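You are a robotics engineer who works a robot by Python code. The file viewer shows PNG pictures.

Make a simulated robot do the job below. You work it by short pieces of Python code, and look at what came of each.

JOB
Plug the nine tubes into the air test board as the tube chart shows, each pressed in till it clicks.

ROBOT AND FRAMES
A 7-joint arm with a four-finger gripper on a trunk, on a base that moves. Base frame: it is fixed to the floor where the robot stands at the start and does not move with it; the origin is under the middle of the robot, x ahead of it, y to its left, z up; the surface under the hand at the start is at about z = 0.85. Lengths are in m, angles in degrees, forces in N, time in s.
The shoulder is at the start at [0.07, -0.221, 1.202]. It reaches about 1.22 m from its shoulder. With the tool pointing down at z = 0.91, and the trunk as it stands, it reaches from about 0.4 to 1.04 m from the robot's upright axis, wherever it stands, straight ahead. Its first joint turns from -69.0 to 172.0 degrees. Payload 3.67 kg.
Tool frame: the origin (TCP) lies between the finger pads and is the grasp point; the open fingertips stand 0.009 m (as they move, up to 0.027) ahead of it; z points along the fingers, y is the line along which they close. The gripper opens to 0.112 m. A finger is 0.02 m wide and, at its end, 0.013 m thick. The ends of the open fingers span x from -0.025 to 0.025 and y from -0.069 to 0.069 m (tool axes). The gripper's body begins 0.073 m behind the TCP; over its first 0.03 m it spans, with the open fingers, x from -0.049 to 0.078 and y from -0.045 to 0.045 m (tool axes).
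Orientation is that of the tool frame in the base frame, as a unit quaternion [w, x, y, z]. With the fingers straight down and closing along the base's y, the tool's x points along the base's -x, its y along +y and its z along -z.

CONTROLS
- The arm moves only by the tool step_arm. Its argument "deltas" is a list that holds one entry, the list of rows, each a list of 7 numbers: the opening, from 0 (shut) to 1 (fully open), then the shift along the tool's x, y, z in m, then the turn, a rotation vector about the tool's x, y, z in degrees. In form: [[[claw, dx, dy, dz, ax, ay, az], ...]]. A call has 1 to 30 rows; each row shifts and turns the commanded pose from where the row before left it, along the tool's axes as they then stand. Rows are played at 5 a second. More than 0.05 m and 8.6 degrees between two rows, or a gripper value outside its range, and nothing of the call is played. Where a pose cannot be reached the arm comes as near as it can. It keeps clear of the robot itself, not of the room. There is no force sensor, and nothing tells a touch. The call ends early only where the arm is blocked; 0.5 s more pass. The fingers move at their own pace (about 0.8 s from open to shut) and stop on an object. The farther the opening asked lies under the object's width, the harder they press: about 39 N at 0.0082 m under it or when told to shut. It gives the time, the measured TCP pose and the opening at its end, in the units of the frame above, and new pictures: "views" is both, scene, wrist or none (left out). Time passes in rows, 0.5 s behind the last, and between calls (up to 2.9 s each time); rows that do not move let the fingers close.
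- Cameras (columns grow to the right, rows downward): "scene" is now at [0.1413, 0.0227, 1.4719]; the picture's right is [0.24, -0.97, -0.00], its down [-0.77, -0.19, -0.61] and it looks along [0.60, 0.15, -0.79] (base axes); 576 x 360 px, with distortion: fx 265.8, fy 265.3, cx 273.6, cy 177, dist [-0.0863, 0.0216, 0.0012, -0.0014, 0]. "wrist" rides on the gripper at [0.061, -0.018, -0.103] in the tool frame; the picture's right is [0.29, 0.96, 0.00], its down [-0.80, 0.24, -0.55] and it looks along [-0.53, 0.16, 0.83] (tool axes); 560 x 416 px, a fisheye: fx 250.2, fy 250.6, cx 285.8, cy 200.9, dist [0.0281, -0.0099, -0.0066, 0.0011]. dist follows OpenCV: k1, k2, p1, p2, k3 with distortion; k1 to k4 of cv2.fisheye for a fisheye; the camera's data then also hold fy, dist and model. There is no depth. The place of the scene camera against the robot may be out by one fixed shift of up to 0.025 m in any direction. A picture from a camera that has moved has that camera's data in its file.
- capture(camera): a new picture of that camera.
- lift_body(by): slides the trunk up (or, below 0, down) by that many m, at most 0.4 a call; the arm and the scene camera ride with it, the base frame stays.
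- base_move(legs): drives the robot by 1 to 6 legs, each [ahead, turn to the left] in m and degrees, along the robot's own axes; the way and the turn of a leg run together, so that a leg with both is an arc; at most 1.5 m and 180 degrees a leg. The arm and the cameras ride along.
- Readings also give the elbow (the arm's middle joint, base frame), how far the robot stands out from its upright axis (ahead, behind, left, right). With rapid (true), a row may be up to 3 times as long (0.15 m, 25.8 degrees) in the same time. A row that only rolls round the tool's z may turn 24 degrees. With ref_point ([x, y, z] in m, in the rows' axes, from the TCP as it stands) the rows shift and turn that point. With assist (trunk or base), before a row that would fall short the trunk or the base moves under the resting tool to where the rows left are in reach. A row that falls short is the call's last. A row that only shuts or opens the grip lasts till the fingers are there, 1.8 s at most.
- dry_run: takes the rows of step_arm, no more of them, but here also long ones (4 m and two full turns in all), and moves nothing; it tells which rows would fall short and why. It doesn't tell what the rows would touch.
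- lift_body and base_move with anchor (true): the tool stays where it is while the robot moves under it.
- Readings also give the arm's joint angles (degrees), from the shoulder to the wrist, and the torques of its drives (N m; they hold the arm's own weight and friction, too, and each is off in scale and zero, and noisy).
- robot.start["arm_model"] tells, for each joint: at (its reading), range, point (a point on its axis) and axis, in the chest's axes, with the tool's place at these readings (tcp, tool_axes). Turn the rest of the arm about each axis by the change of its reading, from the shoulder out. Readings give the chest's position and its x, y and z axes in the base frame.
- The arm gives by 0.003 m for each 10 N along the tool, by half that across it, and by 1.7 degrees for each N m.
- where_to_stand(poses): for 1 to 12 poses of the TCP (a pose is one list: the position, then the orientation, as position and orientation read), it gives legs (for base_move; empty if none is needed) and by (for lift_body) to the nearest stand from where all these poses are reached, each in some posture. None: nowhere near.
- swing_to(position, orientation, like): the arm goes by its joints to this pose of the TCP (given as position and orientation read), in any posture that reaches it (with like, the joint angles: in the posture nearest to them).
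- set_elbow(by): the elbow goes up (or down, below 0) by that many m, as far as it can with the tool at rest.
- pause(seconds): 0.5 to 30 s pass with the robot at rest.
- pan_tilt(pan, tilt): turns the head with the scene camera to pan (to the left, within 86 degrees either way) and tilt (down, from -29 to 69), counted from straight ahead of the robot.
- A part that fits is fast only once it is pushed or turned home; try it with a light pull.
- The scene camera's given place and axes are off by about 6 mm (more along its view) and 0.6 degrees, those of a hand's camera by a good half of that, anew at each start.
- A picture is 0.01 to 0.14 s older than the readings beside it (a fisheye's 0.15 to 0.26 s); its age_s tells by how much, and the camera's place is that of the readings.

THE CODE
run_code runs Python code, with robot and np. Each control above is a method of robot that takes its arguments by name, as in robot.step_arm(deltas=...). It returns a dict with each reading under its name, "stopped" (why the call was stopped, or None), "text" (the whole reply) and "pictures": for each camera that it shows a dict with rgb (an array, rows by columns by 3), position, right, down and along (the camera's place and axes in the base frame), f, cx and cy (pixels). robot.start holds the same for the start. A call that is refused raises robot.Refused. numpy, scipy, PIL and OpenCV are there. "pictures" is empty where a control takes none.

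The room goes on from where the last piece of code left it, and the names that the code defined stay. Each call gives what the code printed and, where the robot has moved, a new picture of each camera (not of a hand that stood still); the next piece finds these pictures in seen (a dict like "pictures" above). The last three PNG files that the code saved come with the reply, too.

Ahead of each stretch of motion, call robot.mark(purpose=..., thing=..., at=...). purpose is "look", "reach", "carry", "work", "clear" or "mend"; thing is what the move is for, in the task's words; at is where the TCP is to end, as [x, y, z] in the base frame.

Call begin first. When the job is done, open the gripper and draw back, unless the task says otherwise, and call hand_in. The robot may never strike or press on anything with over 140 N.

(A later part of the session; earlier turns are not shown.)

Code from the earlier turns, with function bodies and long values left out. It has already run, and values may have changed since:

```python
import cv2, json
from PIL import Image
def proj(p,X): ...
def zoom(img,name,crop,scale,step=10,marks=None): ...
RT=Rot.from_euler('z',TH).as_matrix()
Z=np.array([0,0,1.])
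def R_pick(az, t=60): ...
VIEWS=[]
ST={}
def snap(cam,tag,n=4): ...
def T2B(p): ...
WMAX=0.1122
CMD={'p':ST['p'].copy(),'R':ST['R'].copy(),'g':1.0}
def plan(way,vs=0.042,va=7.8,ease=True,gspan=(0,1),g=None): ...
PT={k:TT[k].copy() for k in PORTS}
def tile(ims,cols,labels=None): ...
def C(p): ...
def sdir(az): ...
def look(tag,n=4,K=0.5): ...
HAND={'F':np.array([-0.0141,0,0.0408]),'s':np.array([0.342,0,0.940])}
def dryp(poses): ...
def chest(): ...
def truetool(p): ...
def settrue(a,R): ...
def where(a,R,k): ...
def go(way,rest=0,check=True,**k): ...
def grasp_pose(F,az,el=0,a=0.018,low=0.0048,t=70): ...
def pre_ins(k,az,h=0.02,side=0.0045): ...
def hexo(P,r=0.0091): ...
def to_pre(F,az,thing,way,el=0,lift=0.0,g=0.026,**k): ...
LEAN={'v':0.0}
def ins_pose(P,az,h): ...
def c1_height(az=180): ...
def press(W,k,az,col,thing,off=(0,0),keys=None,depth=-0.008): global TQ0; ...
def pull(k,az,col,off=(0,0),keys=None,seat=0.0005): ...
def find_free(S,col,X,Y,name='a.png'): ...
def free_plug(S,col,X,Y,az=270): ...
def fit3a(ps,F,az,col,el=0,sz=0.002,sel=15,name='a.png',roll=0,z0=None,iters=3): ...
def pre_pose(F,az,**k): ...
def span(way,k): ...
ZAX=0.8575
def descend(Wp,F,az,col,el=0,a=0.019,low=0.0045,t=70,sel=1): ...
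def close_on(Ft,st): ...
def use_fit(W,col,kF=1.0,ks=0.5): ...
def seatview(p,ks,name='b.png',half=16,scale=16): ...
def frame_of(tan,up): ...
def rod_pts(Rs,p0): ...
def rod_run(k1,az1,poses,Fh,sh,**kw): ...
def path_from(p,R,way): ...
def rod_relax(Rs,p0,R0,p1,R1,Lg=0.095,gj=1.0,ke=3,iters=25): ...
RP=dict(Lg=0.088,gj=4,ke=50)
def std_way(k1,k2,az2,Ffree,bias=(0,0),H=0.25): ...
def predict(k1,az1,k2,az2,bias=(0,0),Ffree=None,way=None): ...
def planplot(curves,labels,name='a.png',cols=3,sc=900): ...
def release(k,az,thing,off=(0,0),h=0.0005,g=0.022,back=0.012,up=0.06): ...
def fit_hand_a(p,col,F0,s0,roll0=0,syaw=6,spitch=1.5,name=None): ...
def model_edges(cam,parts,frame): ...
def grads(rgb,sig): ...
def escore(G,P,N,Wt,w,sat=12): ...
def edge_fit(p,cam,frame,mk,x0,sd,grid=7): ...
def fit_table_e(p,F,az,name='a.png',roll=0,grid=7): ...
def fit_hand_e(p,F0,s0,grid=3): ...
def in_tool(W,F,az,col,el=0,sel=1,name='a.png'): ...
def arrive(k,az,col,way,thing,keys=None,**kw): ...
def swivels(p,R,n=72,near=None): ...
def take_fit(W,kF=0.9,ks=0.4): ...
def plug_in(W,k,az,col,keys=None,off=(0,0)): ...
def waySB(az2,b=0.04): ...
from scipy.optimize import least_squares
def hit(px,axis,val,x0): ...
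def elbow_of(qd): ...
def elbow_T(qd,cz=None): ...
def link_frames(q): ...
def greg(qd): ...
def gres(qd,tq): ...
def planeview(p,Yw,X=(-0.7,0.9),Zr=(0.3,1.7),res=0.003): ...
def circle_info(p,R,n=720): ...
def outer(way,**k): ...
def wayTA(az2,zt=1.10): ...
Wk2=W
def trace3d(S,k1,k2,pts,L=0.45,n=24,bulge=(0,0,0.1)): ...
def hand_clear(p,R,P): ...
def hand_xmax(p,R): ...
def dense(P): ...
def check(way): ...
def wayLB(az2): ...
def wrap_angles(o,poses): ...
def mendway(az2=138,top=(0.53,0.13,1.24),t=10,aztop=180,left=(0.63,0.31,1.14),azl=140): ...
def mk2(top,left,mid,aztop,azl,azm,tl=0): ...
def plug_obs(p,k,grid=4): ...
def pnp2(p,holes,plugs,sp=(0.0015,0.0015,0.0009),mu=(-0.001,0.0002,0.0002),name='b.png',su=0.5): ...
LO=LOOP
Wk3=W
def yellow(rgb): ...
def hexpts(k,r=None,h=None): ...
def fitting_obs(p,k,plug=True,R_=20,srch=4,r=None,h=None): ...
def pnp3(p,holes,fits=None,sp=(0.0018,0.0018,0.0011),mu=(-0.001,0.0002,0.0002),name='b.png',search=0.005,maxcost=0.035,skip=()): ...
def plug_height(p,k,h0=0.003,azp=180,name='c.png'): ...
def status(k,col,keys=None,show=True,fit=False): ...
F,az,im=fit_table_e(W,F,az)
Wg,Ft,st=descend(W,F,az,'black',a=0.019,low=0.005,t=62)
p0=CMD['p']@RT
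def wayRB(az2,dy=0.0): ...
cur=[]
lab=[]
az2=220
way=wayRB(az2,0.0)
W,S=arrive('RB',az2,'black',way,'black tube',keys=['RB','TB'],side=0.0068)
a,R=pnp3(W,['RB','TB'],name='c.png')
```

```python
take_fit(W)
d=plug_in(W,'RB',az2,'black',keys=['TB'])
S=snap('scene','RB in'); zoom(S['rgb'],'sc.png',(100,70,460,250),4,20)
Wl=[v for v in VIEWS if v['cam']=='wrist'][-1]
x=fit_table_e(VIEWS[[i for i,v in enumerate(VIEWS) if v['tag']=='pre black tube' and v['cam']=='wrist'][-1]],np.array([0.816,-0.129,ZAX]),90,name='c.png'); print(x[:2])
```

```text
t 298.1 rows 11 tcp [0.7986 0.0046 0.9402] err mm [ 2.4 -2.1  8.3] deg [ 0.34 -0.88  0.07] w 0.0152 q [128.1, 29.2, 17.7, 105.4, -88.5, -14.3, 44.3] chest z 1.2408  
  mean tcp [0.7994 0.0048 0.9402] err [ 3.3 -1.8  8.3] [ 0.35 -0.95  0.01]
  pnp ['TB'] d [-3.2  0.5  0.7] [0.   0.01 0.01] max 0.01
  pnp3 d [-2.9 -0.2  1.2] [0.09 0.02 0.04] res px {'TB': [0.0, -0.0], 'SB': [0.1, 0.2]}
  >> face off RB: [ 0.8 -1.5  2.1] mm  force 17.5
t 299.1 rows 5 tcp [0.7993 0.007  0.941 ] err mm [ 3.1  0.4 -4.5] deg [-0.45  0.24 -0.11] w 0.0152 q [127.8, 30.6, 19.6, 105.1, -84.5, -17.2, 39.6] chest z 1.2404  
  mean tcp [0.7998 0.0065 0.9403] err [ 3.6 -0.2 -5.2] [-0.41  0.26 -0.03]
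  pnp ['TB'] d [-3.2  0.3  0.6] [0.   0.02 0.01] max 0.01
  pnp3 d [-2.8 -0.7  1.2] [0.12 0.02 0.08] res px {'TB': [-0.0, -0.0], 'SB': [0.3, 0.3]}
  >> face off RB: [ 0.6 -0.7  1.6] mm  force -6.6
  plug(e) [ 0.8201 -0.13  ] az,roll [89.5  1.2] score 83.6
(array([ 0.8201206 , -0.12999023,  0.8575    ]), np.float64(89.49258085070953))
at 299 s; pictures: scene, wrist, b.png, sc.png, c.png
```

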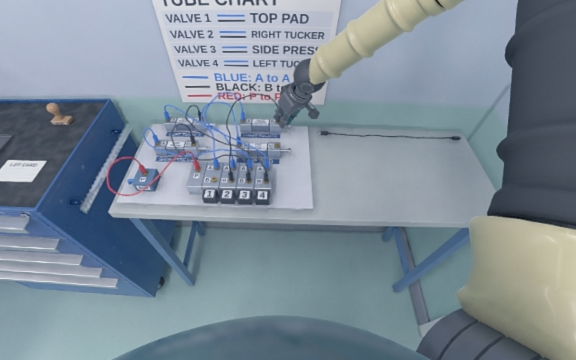

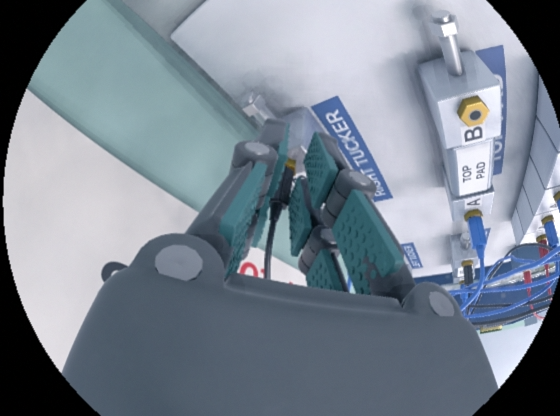

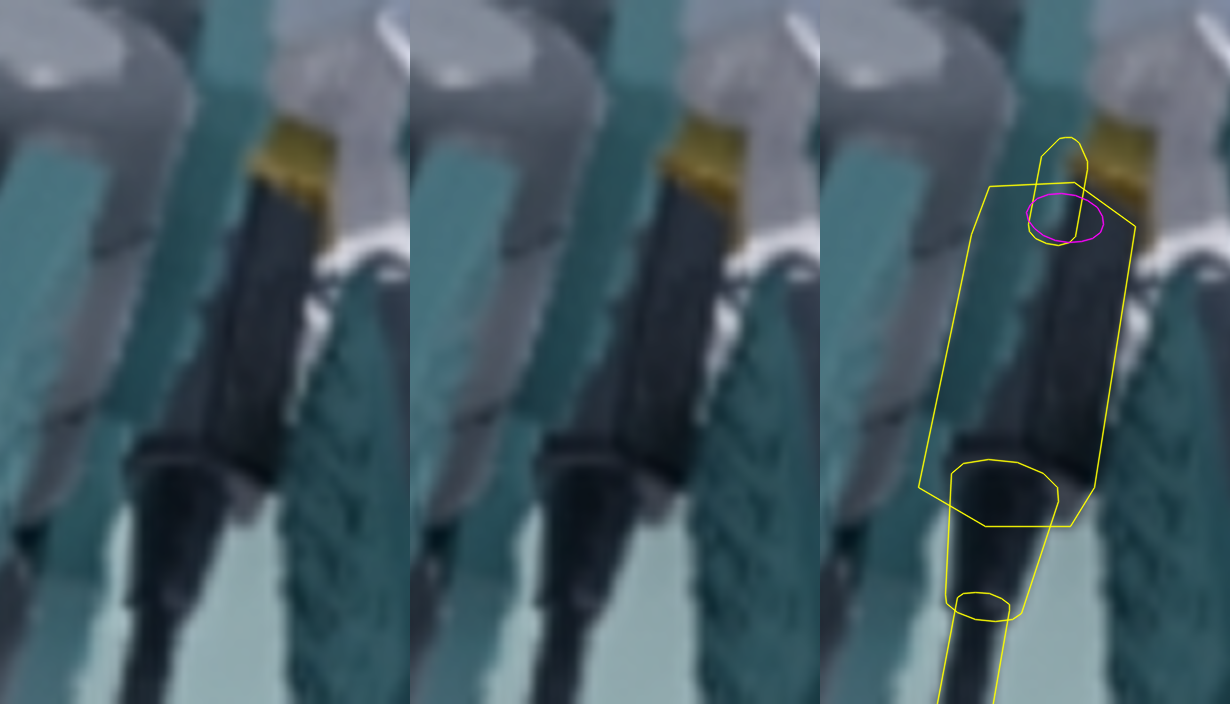

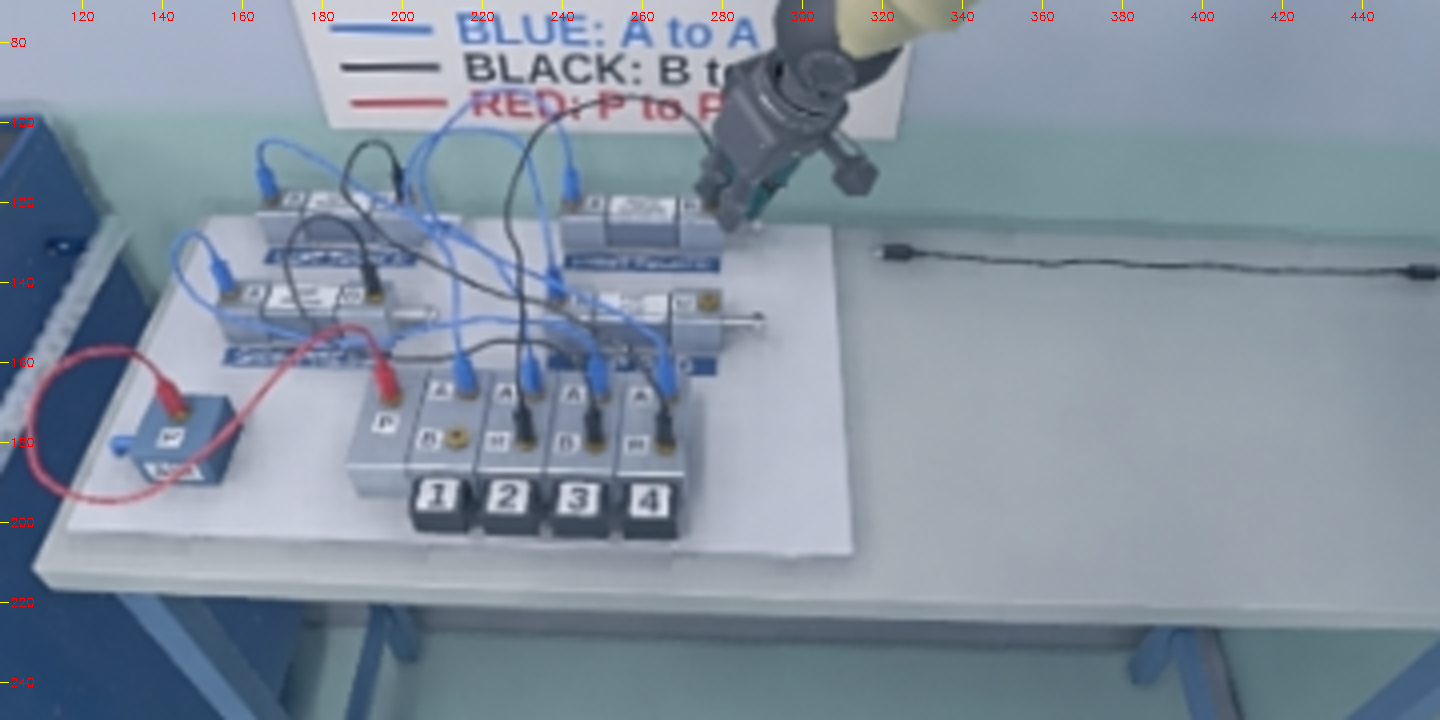

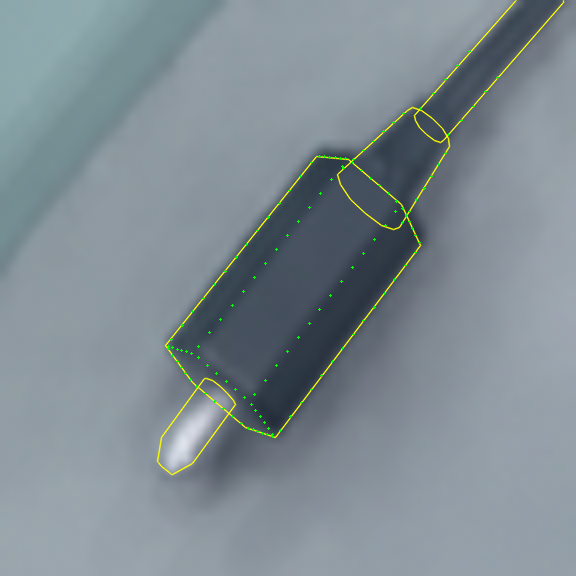

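```python
vs_=[(Wk2,(503,173)),(Wk3,(443,135)),([v for v in VIEWS if v['tag']=='pre RB' and v['cam']=='wrist'][-1],(50,67))]
ims=[]; obs=[]
for v,uv in vs_:
    g=cv2.cvtColor(v['rgb'],cv2.COLOR_RGB2GRAY); q=cv2.cornerSubPix(g,np.array([[uv]],np.float32),(4,4),(-1,-1),(3,30,0.01))[0,0]; obs.append(q)
    pad=cv2.copyMakeBorder(v['rgb'],30,30,30,30,0); im=cv2.resize(pad[uv[1]+30-15:uv[1]+30+15,uv[0]+30-15:uv[0]+30+15],None,fx=12,fy=12,interpolation=cv2.INTER_CUBIC)
    cv2.circle(im,tuple(((q-uv+15.5)*12).astype(int).tolist()),3,(255,0,0),-1); ims.append(im)
s=least_squares(lambda P:np.concatenate([proj(C(v),T2B(P))[0]-q for (v,_),q in zip(vs_,obs)]),[0.87,-0.14,0.95]); print('poster corner',s.x.round(4),s.fun.round(1))
Image.fromarray(tile(ims,3)).save('a.png')
F=np.array([0.8185,-0.1295,ZAX]); azh=82.5
a_,R_=ins_pose(PT['RB'],az2,0.0015); w0t=(a_-0.06*R_[:,2]+0.008*sdir(az2),R_)
mid=[(np.array([0.745,-0.05,1.03]),R_pick(178,-12)),(np.array([0.735,-0.11,1.04]),R_pick(125,18)),(np.array([0.76,-0.165,1.0]),R_pick(91,46)),(np.array([0.798,-0.19,0.945]),R_pick(82,64))]
full=[w0t]+mid+[pre_pose(F,azh,t=70,a=0.0185),grasp_pose(F,azh,t=70,a=0.0185)]
c,Rc=chest(); print(dryp(plan(full)),outer(full)[:,0].min()); print(np.round([hand_xmax(p@RT,RT.T@R) for g,p,R in plan(full)],3))
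```

```text
poster corner [ 0.871  -0.1335  0.9401] [ 0.5  0.3 -1.7  0.4 -0.7  0.9]
every row is in reach -0.6156317658009751
[0.828 0.809 0.802 0.799 0.797 0.796 0.796 0.799 0.804 0.809 0.812 0.816
 0.818 0.82  0.826 0.829 0.829 0.828 0.826 0.822 0.818 0.818 0.828 0.841
 0.85  0.852]
at 299 s; pictures: scene, wrist, a.png
```

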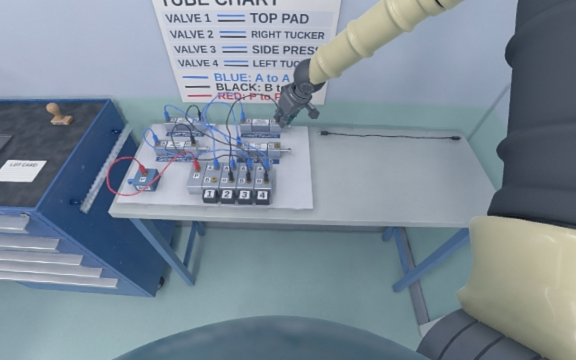

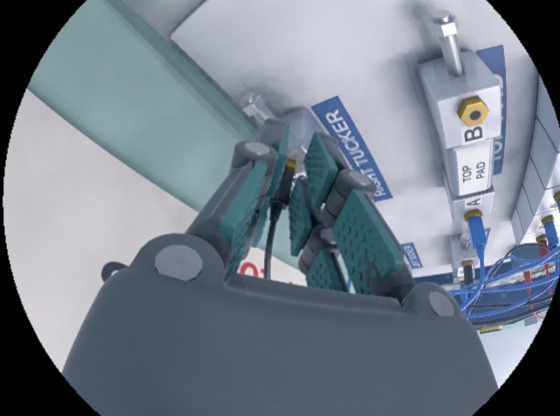

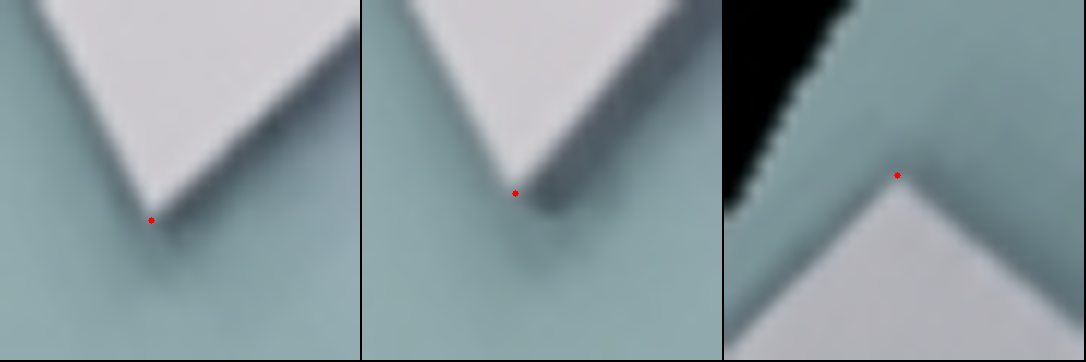

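```python
azh=83.5
w0=release('RB',az2,'black tube',h=0.0015,back=0.008,up=0.06)
mid[-1]=(np.array([0.80,-0.19,0.945]),R_pick(83,64))
W,S=to_pre(F,azh,'black tube',[w0]+mid,t=70,a=0.0185,low=0.0049)
r=ST['r']; print('elbow',elbow_T(r['joint angles']).round(3),gres(r['joint angles'],r['joint torques']).round(1))
F,az,im=fit_table_e(W,F,89.5)
Image.fromarray(cv2.resize(W['rgb'][0:130,130:400],None,fx=6,fy=6,interpolation=cv2.INTER_CUBIC)).save('b.png')
zoom(S['rgb'],'sc.png',(100,70,460,250),4,20)
```

```text
t 300.2 rows 1 tcp [0.7981 0.0075 0.9413] err mm [ 1.9  0.9 -0.1] deg [-0.43 -0.23 -0.01] w 0.0215 q [127.9, 29.9, 18.9, 105.3, -86.1, -16.2, 41.6] chest z 1.2405  
t 306.4 rows 27 tcp [ 0.81   -0.1952  0.9115] err mm [ 0.7 -2.8 -0.1] deg [-0.06 -0.23  0.02] w 0.0245 q [107.4, 65.4, 34.3, 85.6, 18.6, -49.6, 55.5] chest z 1.2397  
  mean tcp [ 0.8101 -0.1941  0.9118] err [ 0.7 -1.8  0.2] [-0.08 -0.28  0.05]
elbow [ 0.439 -0.558  1.281] [-0.2  0.   0.1  0.5]
  plug(e) [ 0.8181 -0.1289] az,roll [89.4  4.1] score 76.9
at 306 s; pictures: scene, wrist, a.png, b.png, sc.png
```

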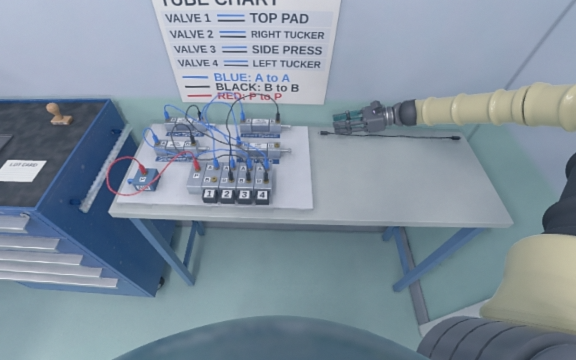

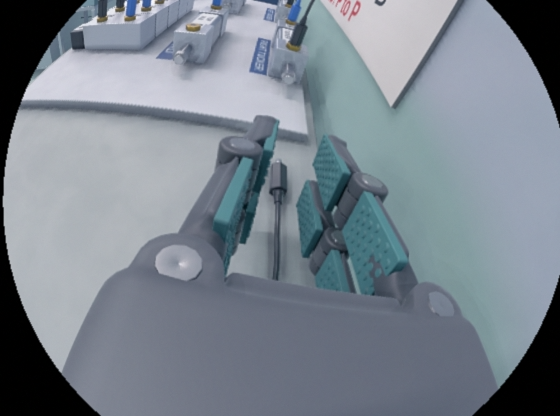

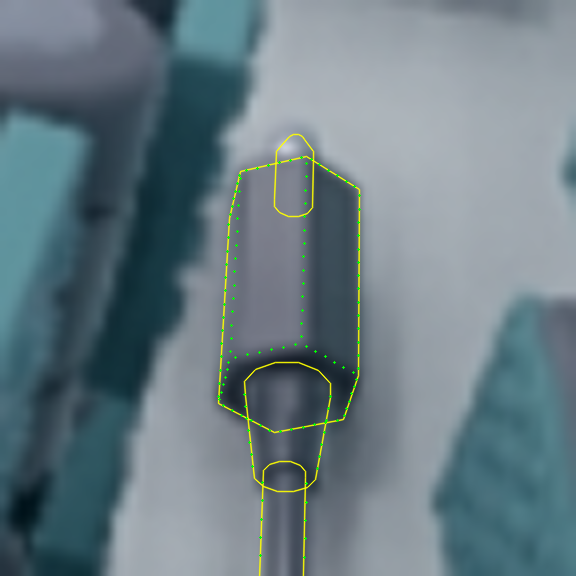

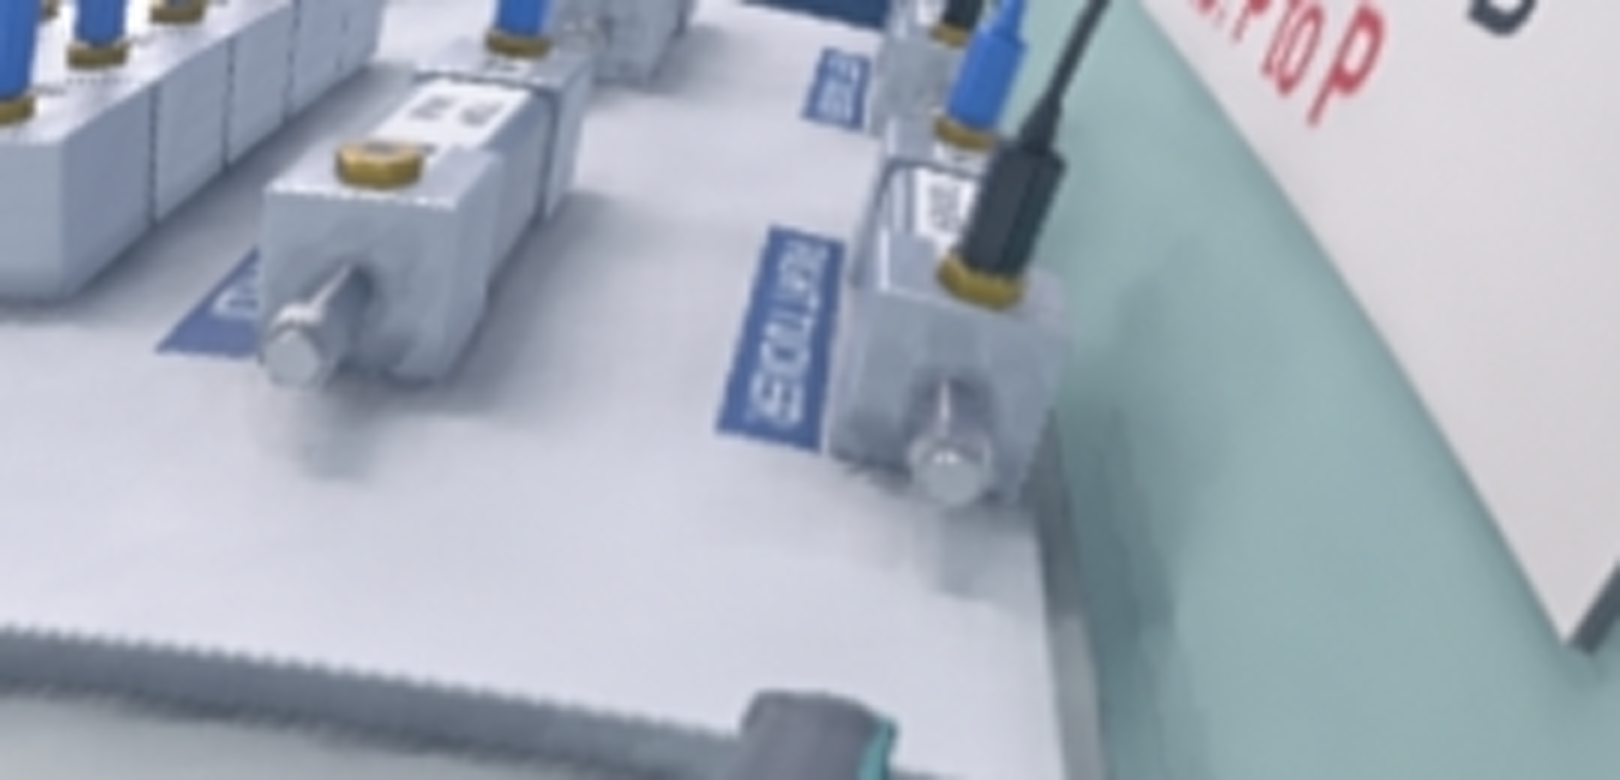

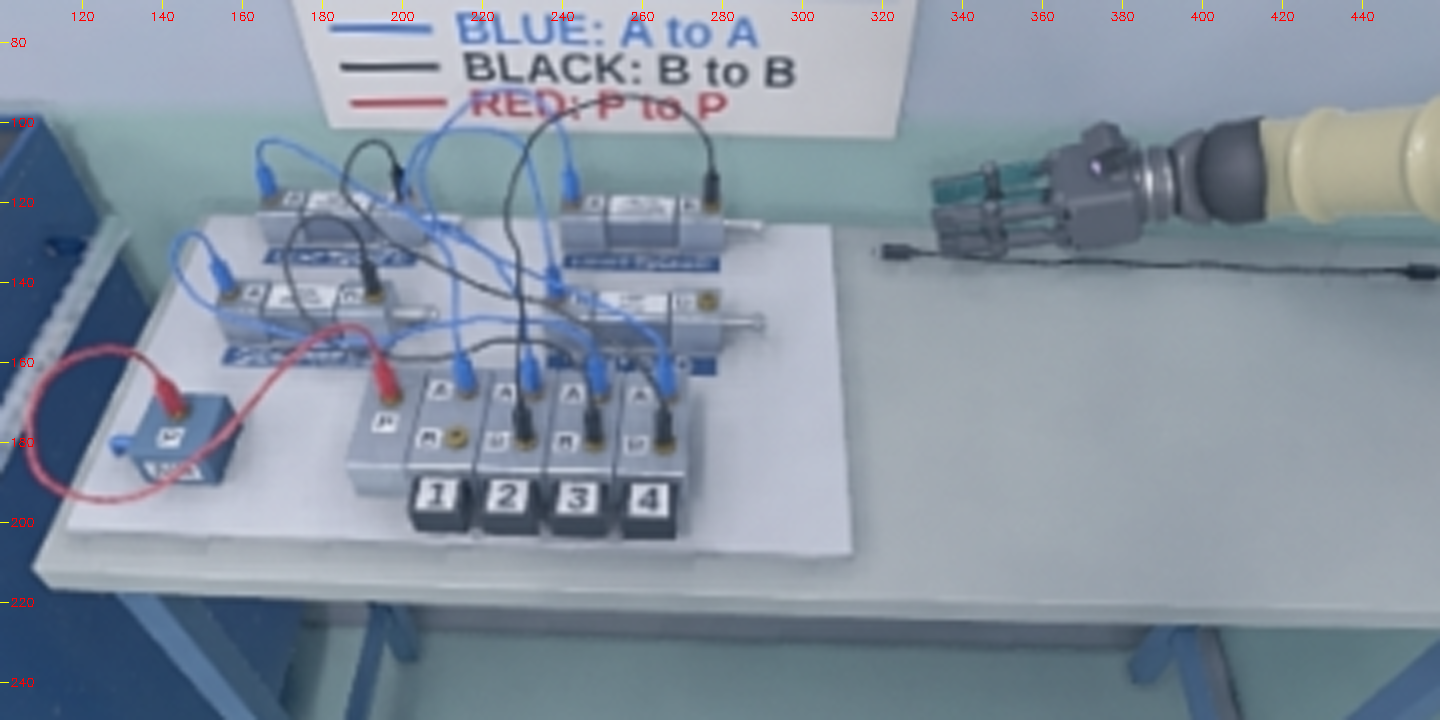

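```python
Wk4=W; azh=84.5
Fv=F-0.0205*sdir(az)+0.0205*sdir(azh); print('xmax',hand_xmax(*grasp_pose(Fv,azh,t=70,a=0.0185)))
settrue(*truetool(W)); gp,gR=grasp_pose(Fv,azh,a=0.018,low=0.005,t=70)
go([(gp-0.005*gR[:,2]+0.013*Z,gR),(gp,gR)],g=0.023/WMAX,vs=0.02,rest=2)
Wg=look('at plug',K=0); Wg['d']=np.r_[0.5*(CMD['p']-Wg['tp2']),0,0,0]
Ft,st=in_tool(Wg,F,az,'black')
r=ST['r']; print(gres(r['joint angles'],r['joint torques']).round(1))
uv=proj(C(Wk4),T2B(0.5*(PT['4B']+PT['4A'])))[0].round().astype(int); pad=cv2.copyMakeBorder(Wk4['rgb'],60,60,60,60,0)
Image.fromarray(cv2.resize(pad[uv[1]+60-24:uv[1]+60+14,uv[0]+60-30:uv[0]+60+60],None,fx=14,fy=14,interpolation=cv2.INTER_CUBIC)).save('b.png')
```

```text
xmax 0.8563410083946139
t 307.8 rows 6 tcp [ 0.8161 -0.1633  0.8851] err mm [-0.5  0.4 -0.1] deg [ 0.1   0.19 -0.06] w 0.0232 q [102.6, 61.8, 36.5, 83.7, 21.9, -49.4, 53.0] chest z 1.2397  
  mean tcp [ 0.816  -0.1623  0.8851] err [-0.6  1.4 -0.1] [ 0.12  0.3  -0.04]
  plug(e) [ 0.8191 -0.1285] az,roll [90.9  6.3] score 79.7
  F in tool [-0.0141 -0.0003  0.0422] s [ 0.338 -0.113  0.934] C0 z 0.8525
[ 0.4  0.5 -0.7 -0.2]
at 308 s; pictures: scene, wrist, g.png, b.png
```

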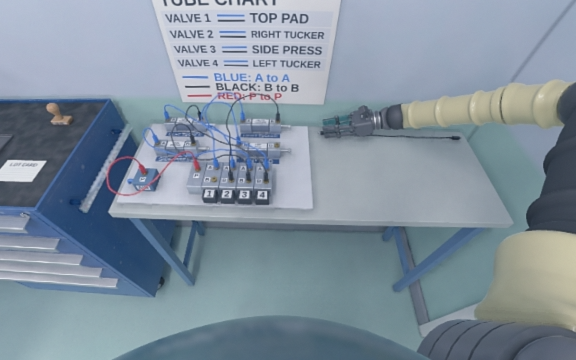

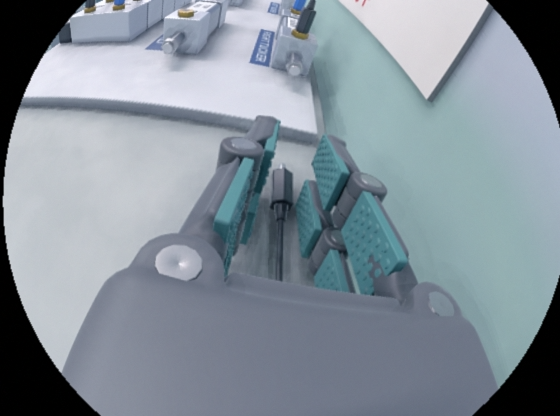

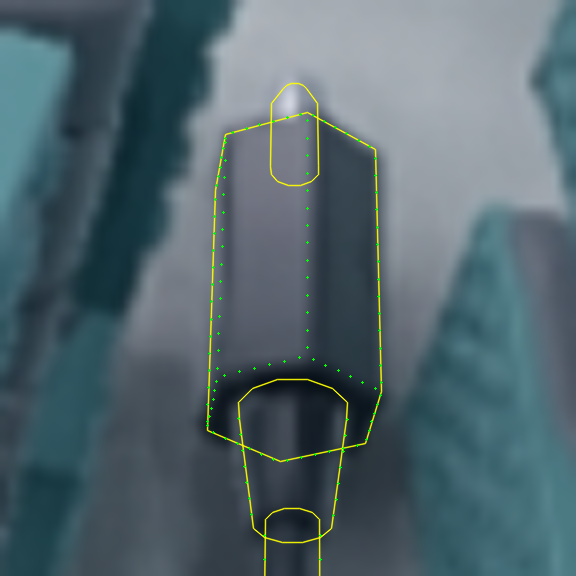

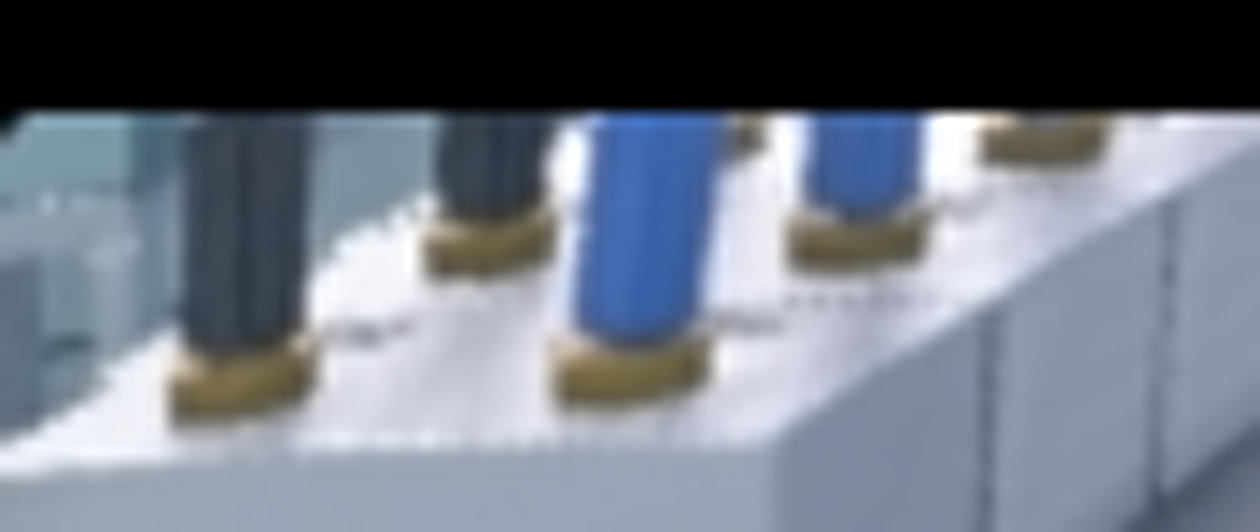

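```python
close_on(Ft,st); p0=CMD['p']@RT; LEAN['v']=1.0
Wc=look('closed k4',K=0,n=6)
s0=HAND['s'].copy(); Fg=Ft-0.0205*st; Fg[1]=0; 
for yaw in (0,-3,-6):
    s_=np.array([s0[0],np.sin(np.radians(yaw)),s0[2]]); s_/=np.linalg.norm(s_); Fh,sh,im3=fit_hand_e(Wc,Fg+0.0205*s_,s_)
Image.fromarray(im3).save('b.png')
Ffree=np.array([0.775,-0.37,ZAX]); gp,gR=grasp_pose(Ffree,280,t=70); cur=[];lab=[]
for az1,az2,mids in [(190,180,[((0.70,-0.22,1.04),265,35),((0.60,0.0,1.16),228,2),((0.535,0.17,1.11),186,-16)]),
                     (190,195,[((0.70,-0.22,1.04),265,35),((0.60,0.0,1.16),232,2),((0.535,0.17,1.11),198,-16)]),
                     (190,180,[((0.66,-0.22,1.02),260,35),((0.53,-0.01,1.09),220,2),((0.51,0.16,1.07),184,-16)]),
                     (170,180,[((0.70,-0.22,1.04),265,35),((0.60,0.0,1.16),228,2),((0.535,0.17,1.11),186,-16)]),
                     (190,180,[((0.73,-0.22,1.06),268,35),((0.67,0.03,1.22),230,2),((0.56,0.19,1.15),188,-16)]),
                     (190,210,[((0.66,-0.22,1.02),265,35),((0.53,-0.01,1.09),235,2),((0.51,0.16,1.07),212,-16)])]:
    way=[(gp+np.array([0,0.01,0.04]),R_pick(279,61))]+[(np.array(p),R_pick(a_,t_)) for p,a_,t_ in mids]+[(PT['1B']+np.array([0,0,0.10])+0.027*sdir(az2),R_pick(az2,-19))]
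    poses=path_from(gp,gR,way+[ins_pose(PT['1B'],az2,0)])
    o=rod_run('TB',az1,poses,HAND['F'],HAND['s'],**RP); n=len(o); o2=rod_run('TB',az1,poses,HAND['F'],HAND['s'],Lg=0.11,gj=6,ke=50)
    print(az1,az2,wrap_angles(o,poses)[::3],wrap_angles(o2,poses)[::3])
    cur.append([(o[-1],(0,0,0)),(o2[-1],(200,0,0)),(o[int(n*0.5)],(150,150,220)),(o[int(n*0.75)],(0,160,0))]); lab.append('%d: az1 %d az2 %d'%(len(lab),az1,az2))
planplot(cur,lab,cols=3,sc=850)
```

```text
t 308.3 rows 1 tcp [ 0.8155 -0.1642  0.8843] err mm [-1.1 -0.5 -0.9] deg [0.13 0.32 0.03] w 0.0153 q [102.7, 61.8, 36.5, 83.7, 21.9, -49.5, 53.0] chest z 1.2397  
  mean tcp [ 0.816  -0.1632  0.8844] err [-0.5  0.5 -0.8] [0.13 0.33 0.01]
  in hand(e) F [-0.0146 -0.0011  0.0422] pitch,yaw,roll [19.8 -2.1  3.2] tip [-0.0116 -0.0014  0.0507] score 63.7
  in hand(e) F [-0.0148 -0.0014  0.042 ] pitch,yaw,roll [19.6 -2.7  2. ] tip [-0.0118 -0.0018  0.0505] score 64.0
  in hand(e) F [-0.0145 -0.0023  0.0421] pitch,yaw,roll [20.1 -6.5  2.3] tip [-0.0114 -0.0033  0.0505] score 63.0
190 180 [-41. -20. -41. -34.  57.  62.  69.  65.] [-112.  -50.  -53.   25.   64.   69.   76.   74.]
190 195 [-41. -20. -41. -34.  55.  59.  63.  50.] [-112.  -50.  -53.   29.   62.   65.   71.   61.]
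190 180 [-41. -19. -42. -43. -41. -23.  64.  58.] [-112.  -50.  -56.  -45.  -26.   74.   76.   67.]
170 180 [-37. -23. -47. -37.  52.  56.  62.  59.] [-114.  -66.  -63.   37.   57.   61.   67.   65.]
190 180 [-41. -20. -38. -20.  45.  59.  66.  68.  58.] [-112.  -49.  -48.   42.   57.   66.   74.   77.   68.]
190 210 [-41. -20. -44. -48. -45.  20.  47.  34.] [-112.  -51.  -58.  -50.  -45.   -3.   60.   51.]
at 308 s; pictures: scene, wrist, b.png, a.png
```

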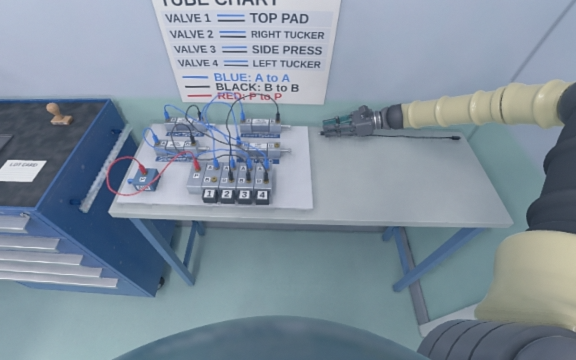

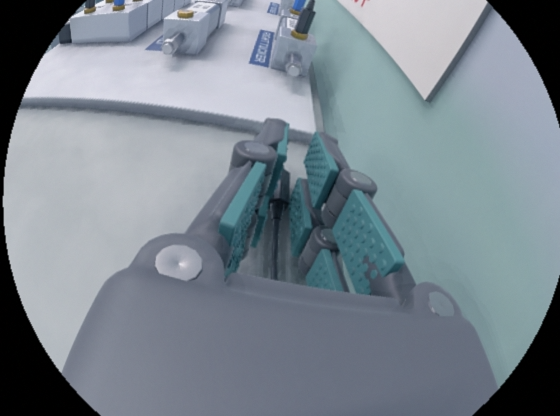

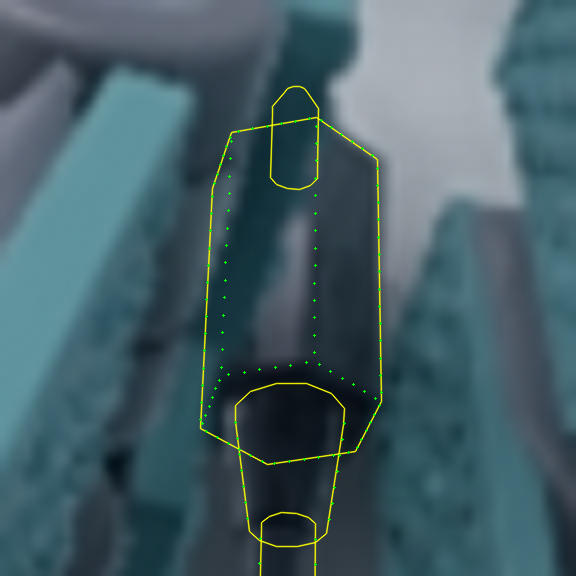

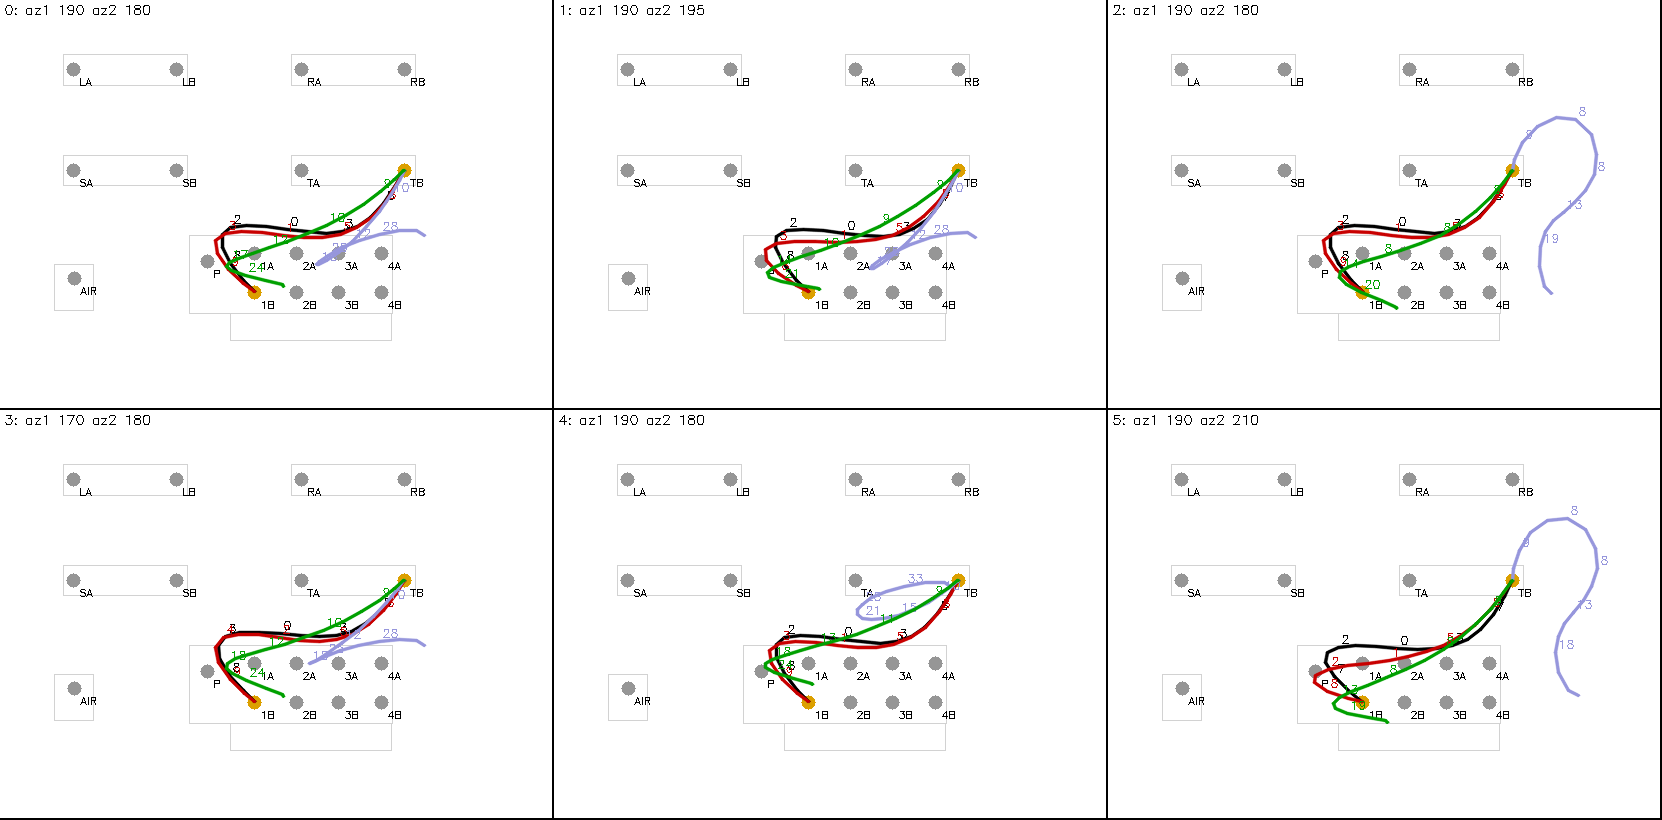

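```python
s_=np.array([s0[0],np.sin(np.radians(-3.5)),s0[2]]); HAND.update(F=np.array([-0.0146,-0.0015,0.0421]),s=s_/np.linalg.norm(s_))
az1=188
way=[(p0+np.array([-0.012,0.003,0.045]),R_pick(84.5,58)),(np.array([0.745,-0.12,1.0]),R_pick(106,30)),(np.array([0.688,-0.025,1.03]),R_pick(163,-5)),(np.array([0.675,0.012,1.01]),R_pick(186,-18))]
full=way+[pre_ins('TB',az1,side=0.007)]; c,Rc=chest()
LOOP={'4B':np.array([[0.557,0.052,0.946],[0.565,0.06,0.985],[0.60,0.10,0.99],[0.66,0.18,0.97]]),'4A':LO['4A'],'RB':np.array([[0.819,0.025,0.91],[0.819,0.025,0.96],[0.82,0.07,1.01],[0.80,0.14,1.0],[0.7,0.16,1.0]])}
check(full+[ins_pose(PT['TB'],az1,0)]); xs=[hand_xmax(p@RT,RT.T@R) for g,p,R in plan(full)]; print(np.round(xs,3),outer(full)[:,0].min()); assert max(xs)<0.858
W,S=arrive('TB',az1,'black',way,'black tube',keys=['TB','1B'],side=0.007)
a,R=pnp3(W,['TB'],name='c.png'); where(a,R,'TB')
```

```text
rows 21 xmax 0.854 {'4B': (32, 'part', 2, 'row', 20), '4A': (37, 'part', 1, 'row', 20), 'RB': (102, 'part', 2, 'row', 20)}
[0.854 0.847 0.843 0.842 0.838 0.833 0.83  0.822 0.813 0.803 0.795 0.787
 0.78  0.77  0.762 0.752 0.741 0.728 0.72  0.717 0.716] -0.5942074172492534
t 314.0 rows 23 tcp [0.675  0.0139 0.9621] err mm [ 1.3  0.1 -1. ] deg [-0.11  0.22 -0.03] w 0.0153 q [139.7, -0.2, 1.0, 120.3, -52.4, -0.7, 63.1] chest z 1.2399  
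  mean tcp [0.6751 0.0141 0.9616] err [ 1.4  0.3 -1.5] [-0.1   0.26 -0.01]
  pnp ['TB'] d [-0.7 -0.2 -0.6] [-0.    0.01  0.  ] max 0.0
  pin off TB: [ 1.4 -6.9] mm, face height 17.3 mm, lean [-1.3 -0.2] deg
  in hand(e) F [-0.0143 -0.0016  0.0423] pitch,yaw,roll [19.9 -3.6 -0.8] tip [-0.0112 -0.0022  0.0507] score 68.1
  pnp ['TB'] d [-0.7 -0.2 -0.6] [-0.    0.01  0.  ] max 0.0
  drop LB 2.9
  pnp3 d [-2.9 -1.4  1.8] [ 0.13 -0.02  0.03] res px {'TB': [-0.1, -0.1], 'TA': [0.4, 0.3], '3A': [0.1, 0.3], '3B': [-0.2, -0.3], 'SB': [0.2, 0.1], '4A': [0.0, 0.2]}
  pin off TB: [-0.8 -7.9] mm, face height 19.9 mm, lean [-1.2 -0.1] deg
at 314 s; pictures: scene, wrist, a.png, sc.png, c.png
```

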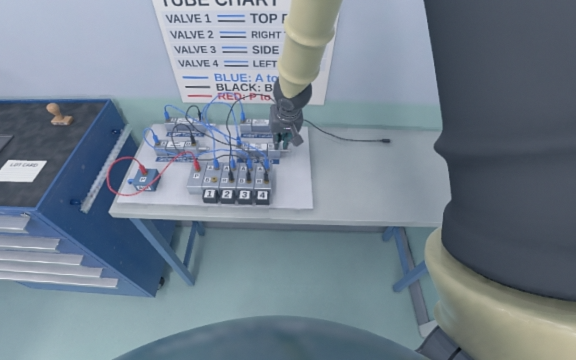

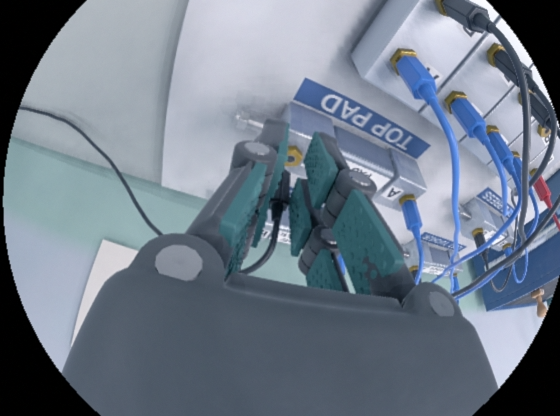

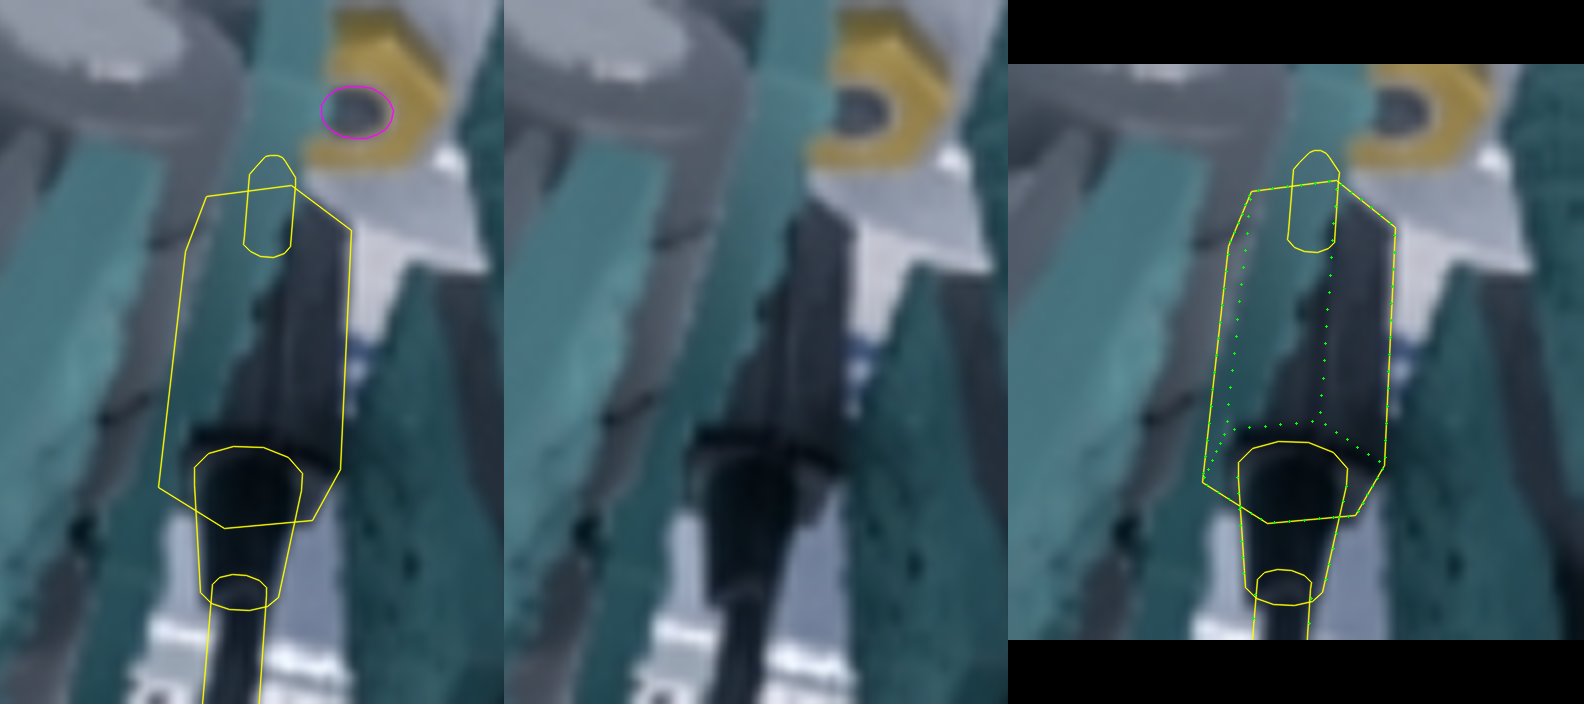

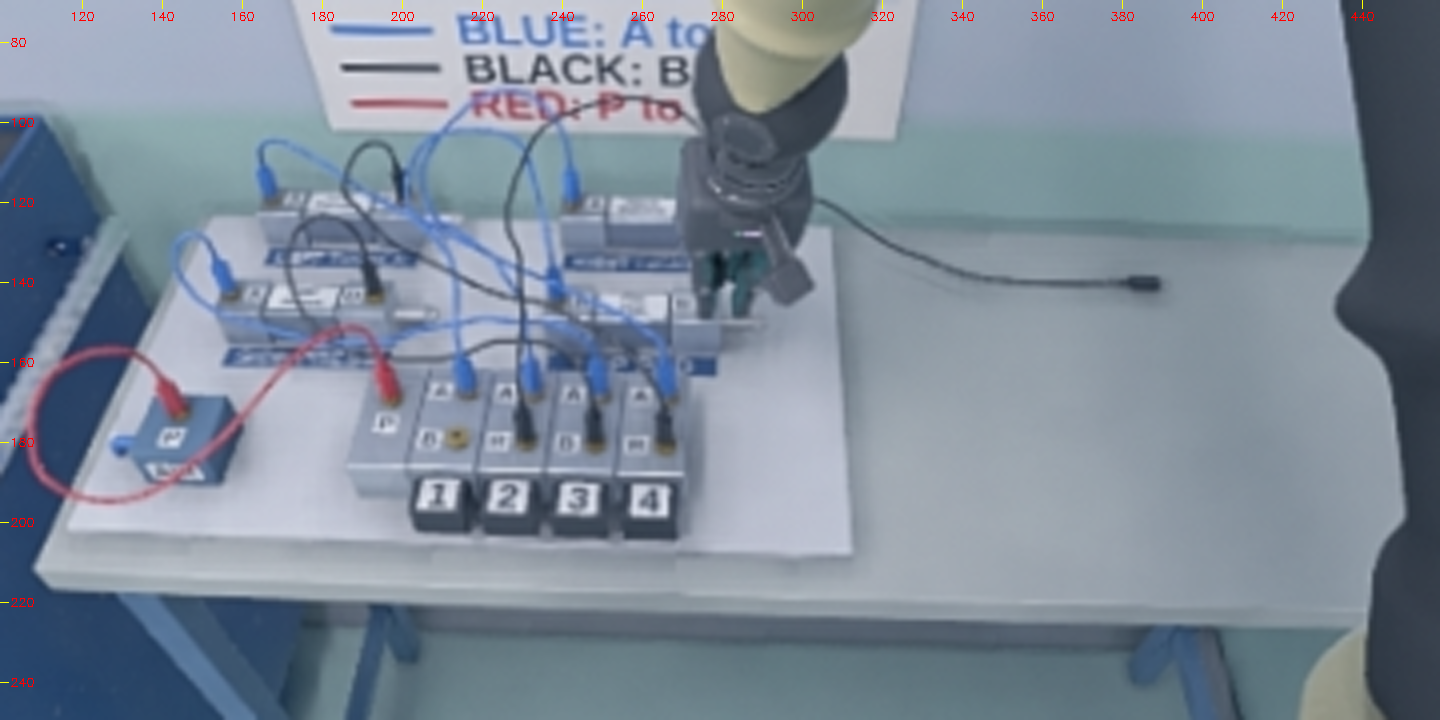

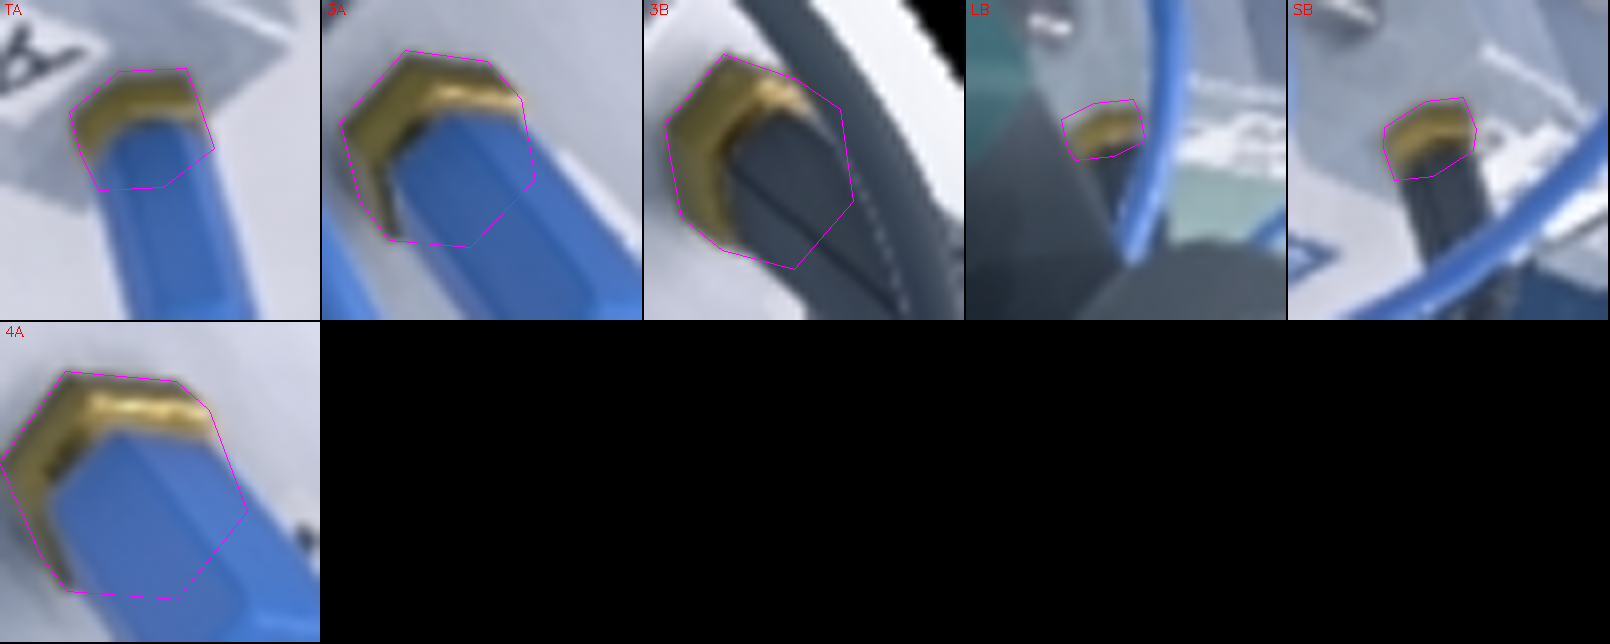

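```python
take_fit(W)
d=plug_in(W,'TB',az1,'black',keys=['1B'])
S=snap('scene','TB in'); zoom(S['rgb'],'sc.png',(100,70,460,250),4,20)
F,az=free_plug(S,'black',(0.72,0.835),(-0.30,-0.46),az=270)
```

```text
t 316.3 rows 11 tcp [0.6728 0.0206 0.9437] err mm [-0.  -0.2  7.9] deg [-0.09 -1.45 -0.  ] w 0.0153 q [137.3, -6.0, -1.9, 120.1, -49.7, 5.4, 64.1] chest z 1.24  
  mean tcp [0.6742 0.0211 0.9431] err [1.3 0.3 7.4] [-0.04 -1.48 -0.06]
  no ports seen
  pnp3 d [-1.6 -0.2  0.5] [ 0.06 -0.05 -0.01] res px {'3B': [-0.2, -0.2], 'SB': [-0.0, 0.3], '4A': [0.1, 0.1]}
  >> face off TB: [0.8 0.1 0.8] mm  force 18.7
t 317.4 rows 5 tcp [0.675  0.0203 0.9438] err mm [ 2.1 -0.5 -4.2] deg [-0.37  0.15 -0.18] w 0.0153 q [137.6, -2.8, 0.2, 119.5, -50.8, 1.5, 63.4] chest z 1.2393  
  mean tcp [0.6748 0.0207 0.9435] err [ 1.9 -0.1 -4.5] [-0.32  0.17 -0.11]
  no ports seen
  pnp3 d [-1.4  0.3  1. ] [ 0.04 -0.05  0.02] res px {'3A': [0.2, 0.3], '3B': [-0.2, -0.4], 'SB': [-0.0, 0.2], '4A': [0.1, 0.1]}
  >> face off TB: [0.6 0.1 0.8] mm  force -8.2
  plug black [ 0.7846 -0.3693  0.8575] az,el,roll [269.3   0.   -0.4] rms 0.132
at 317 s; pictures: scene, wrist, b.png, sc.png, a.png
```

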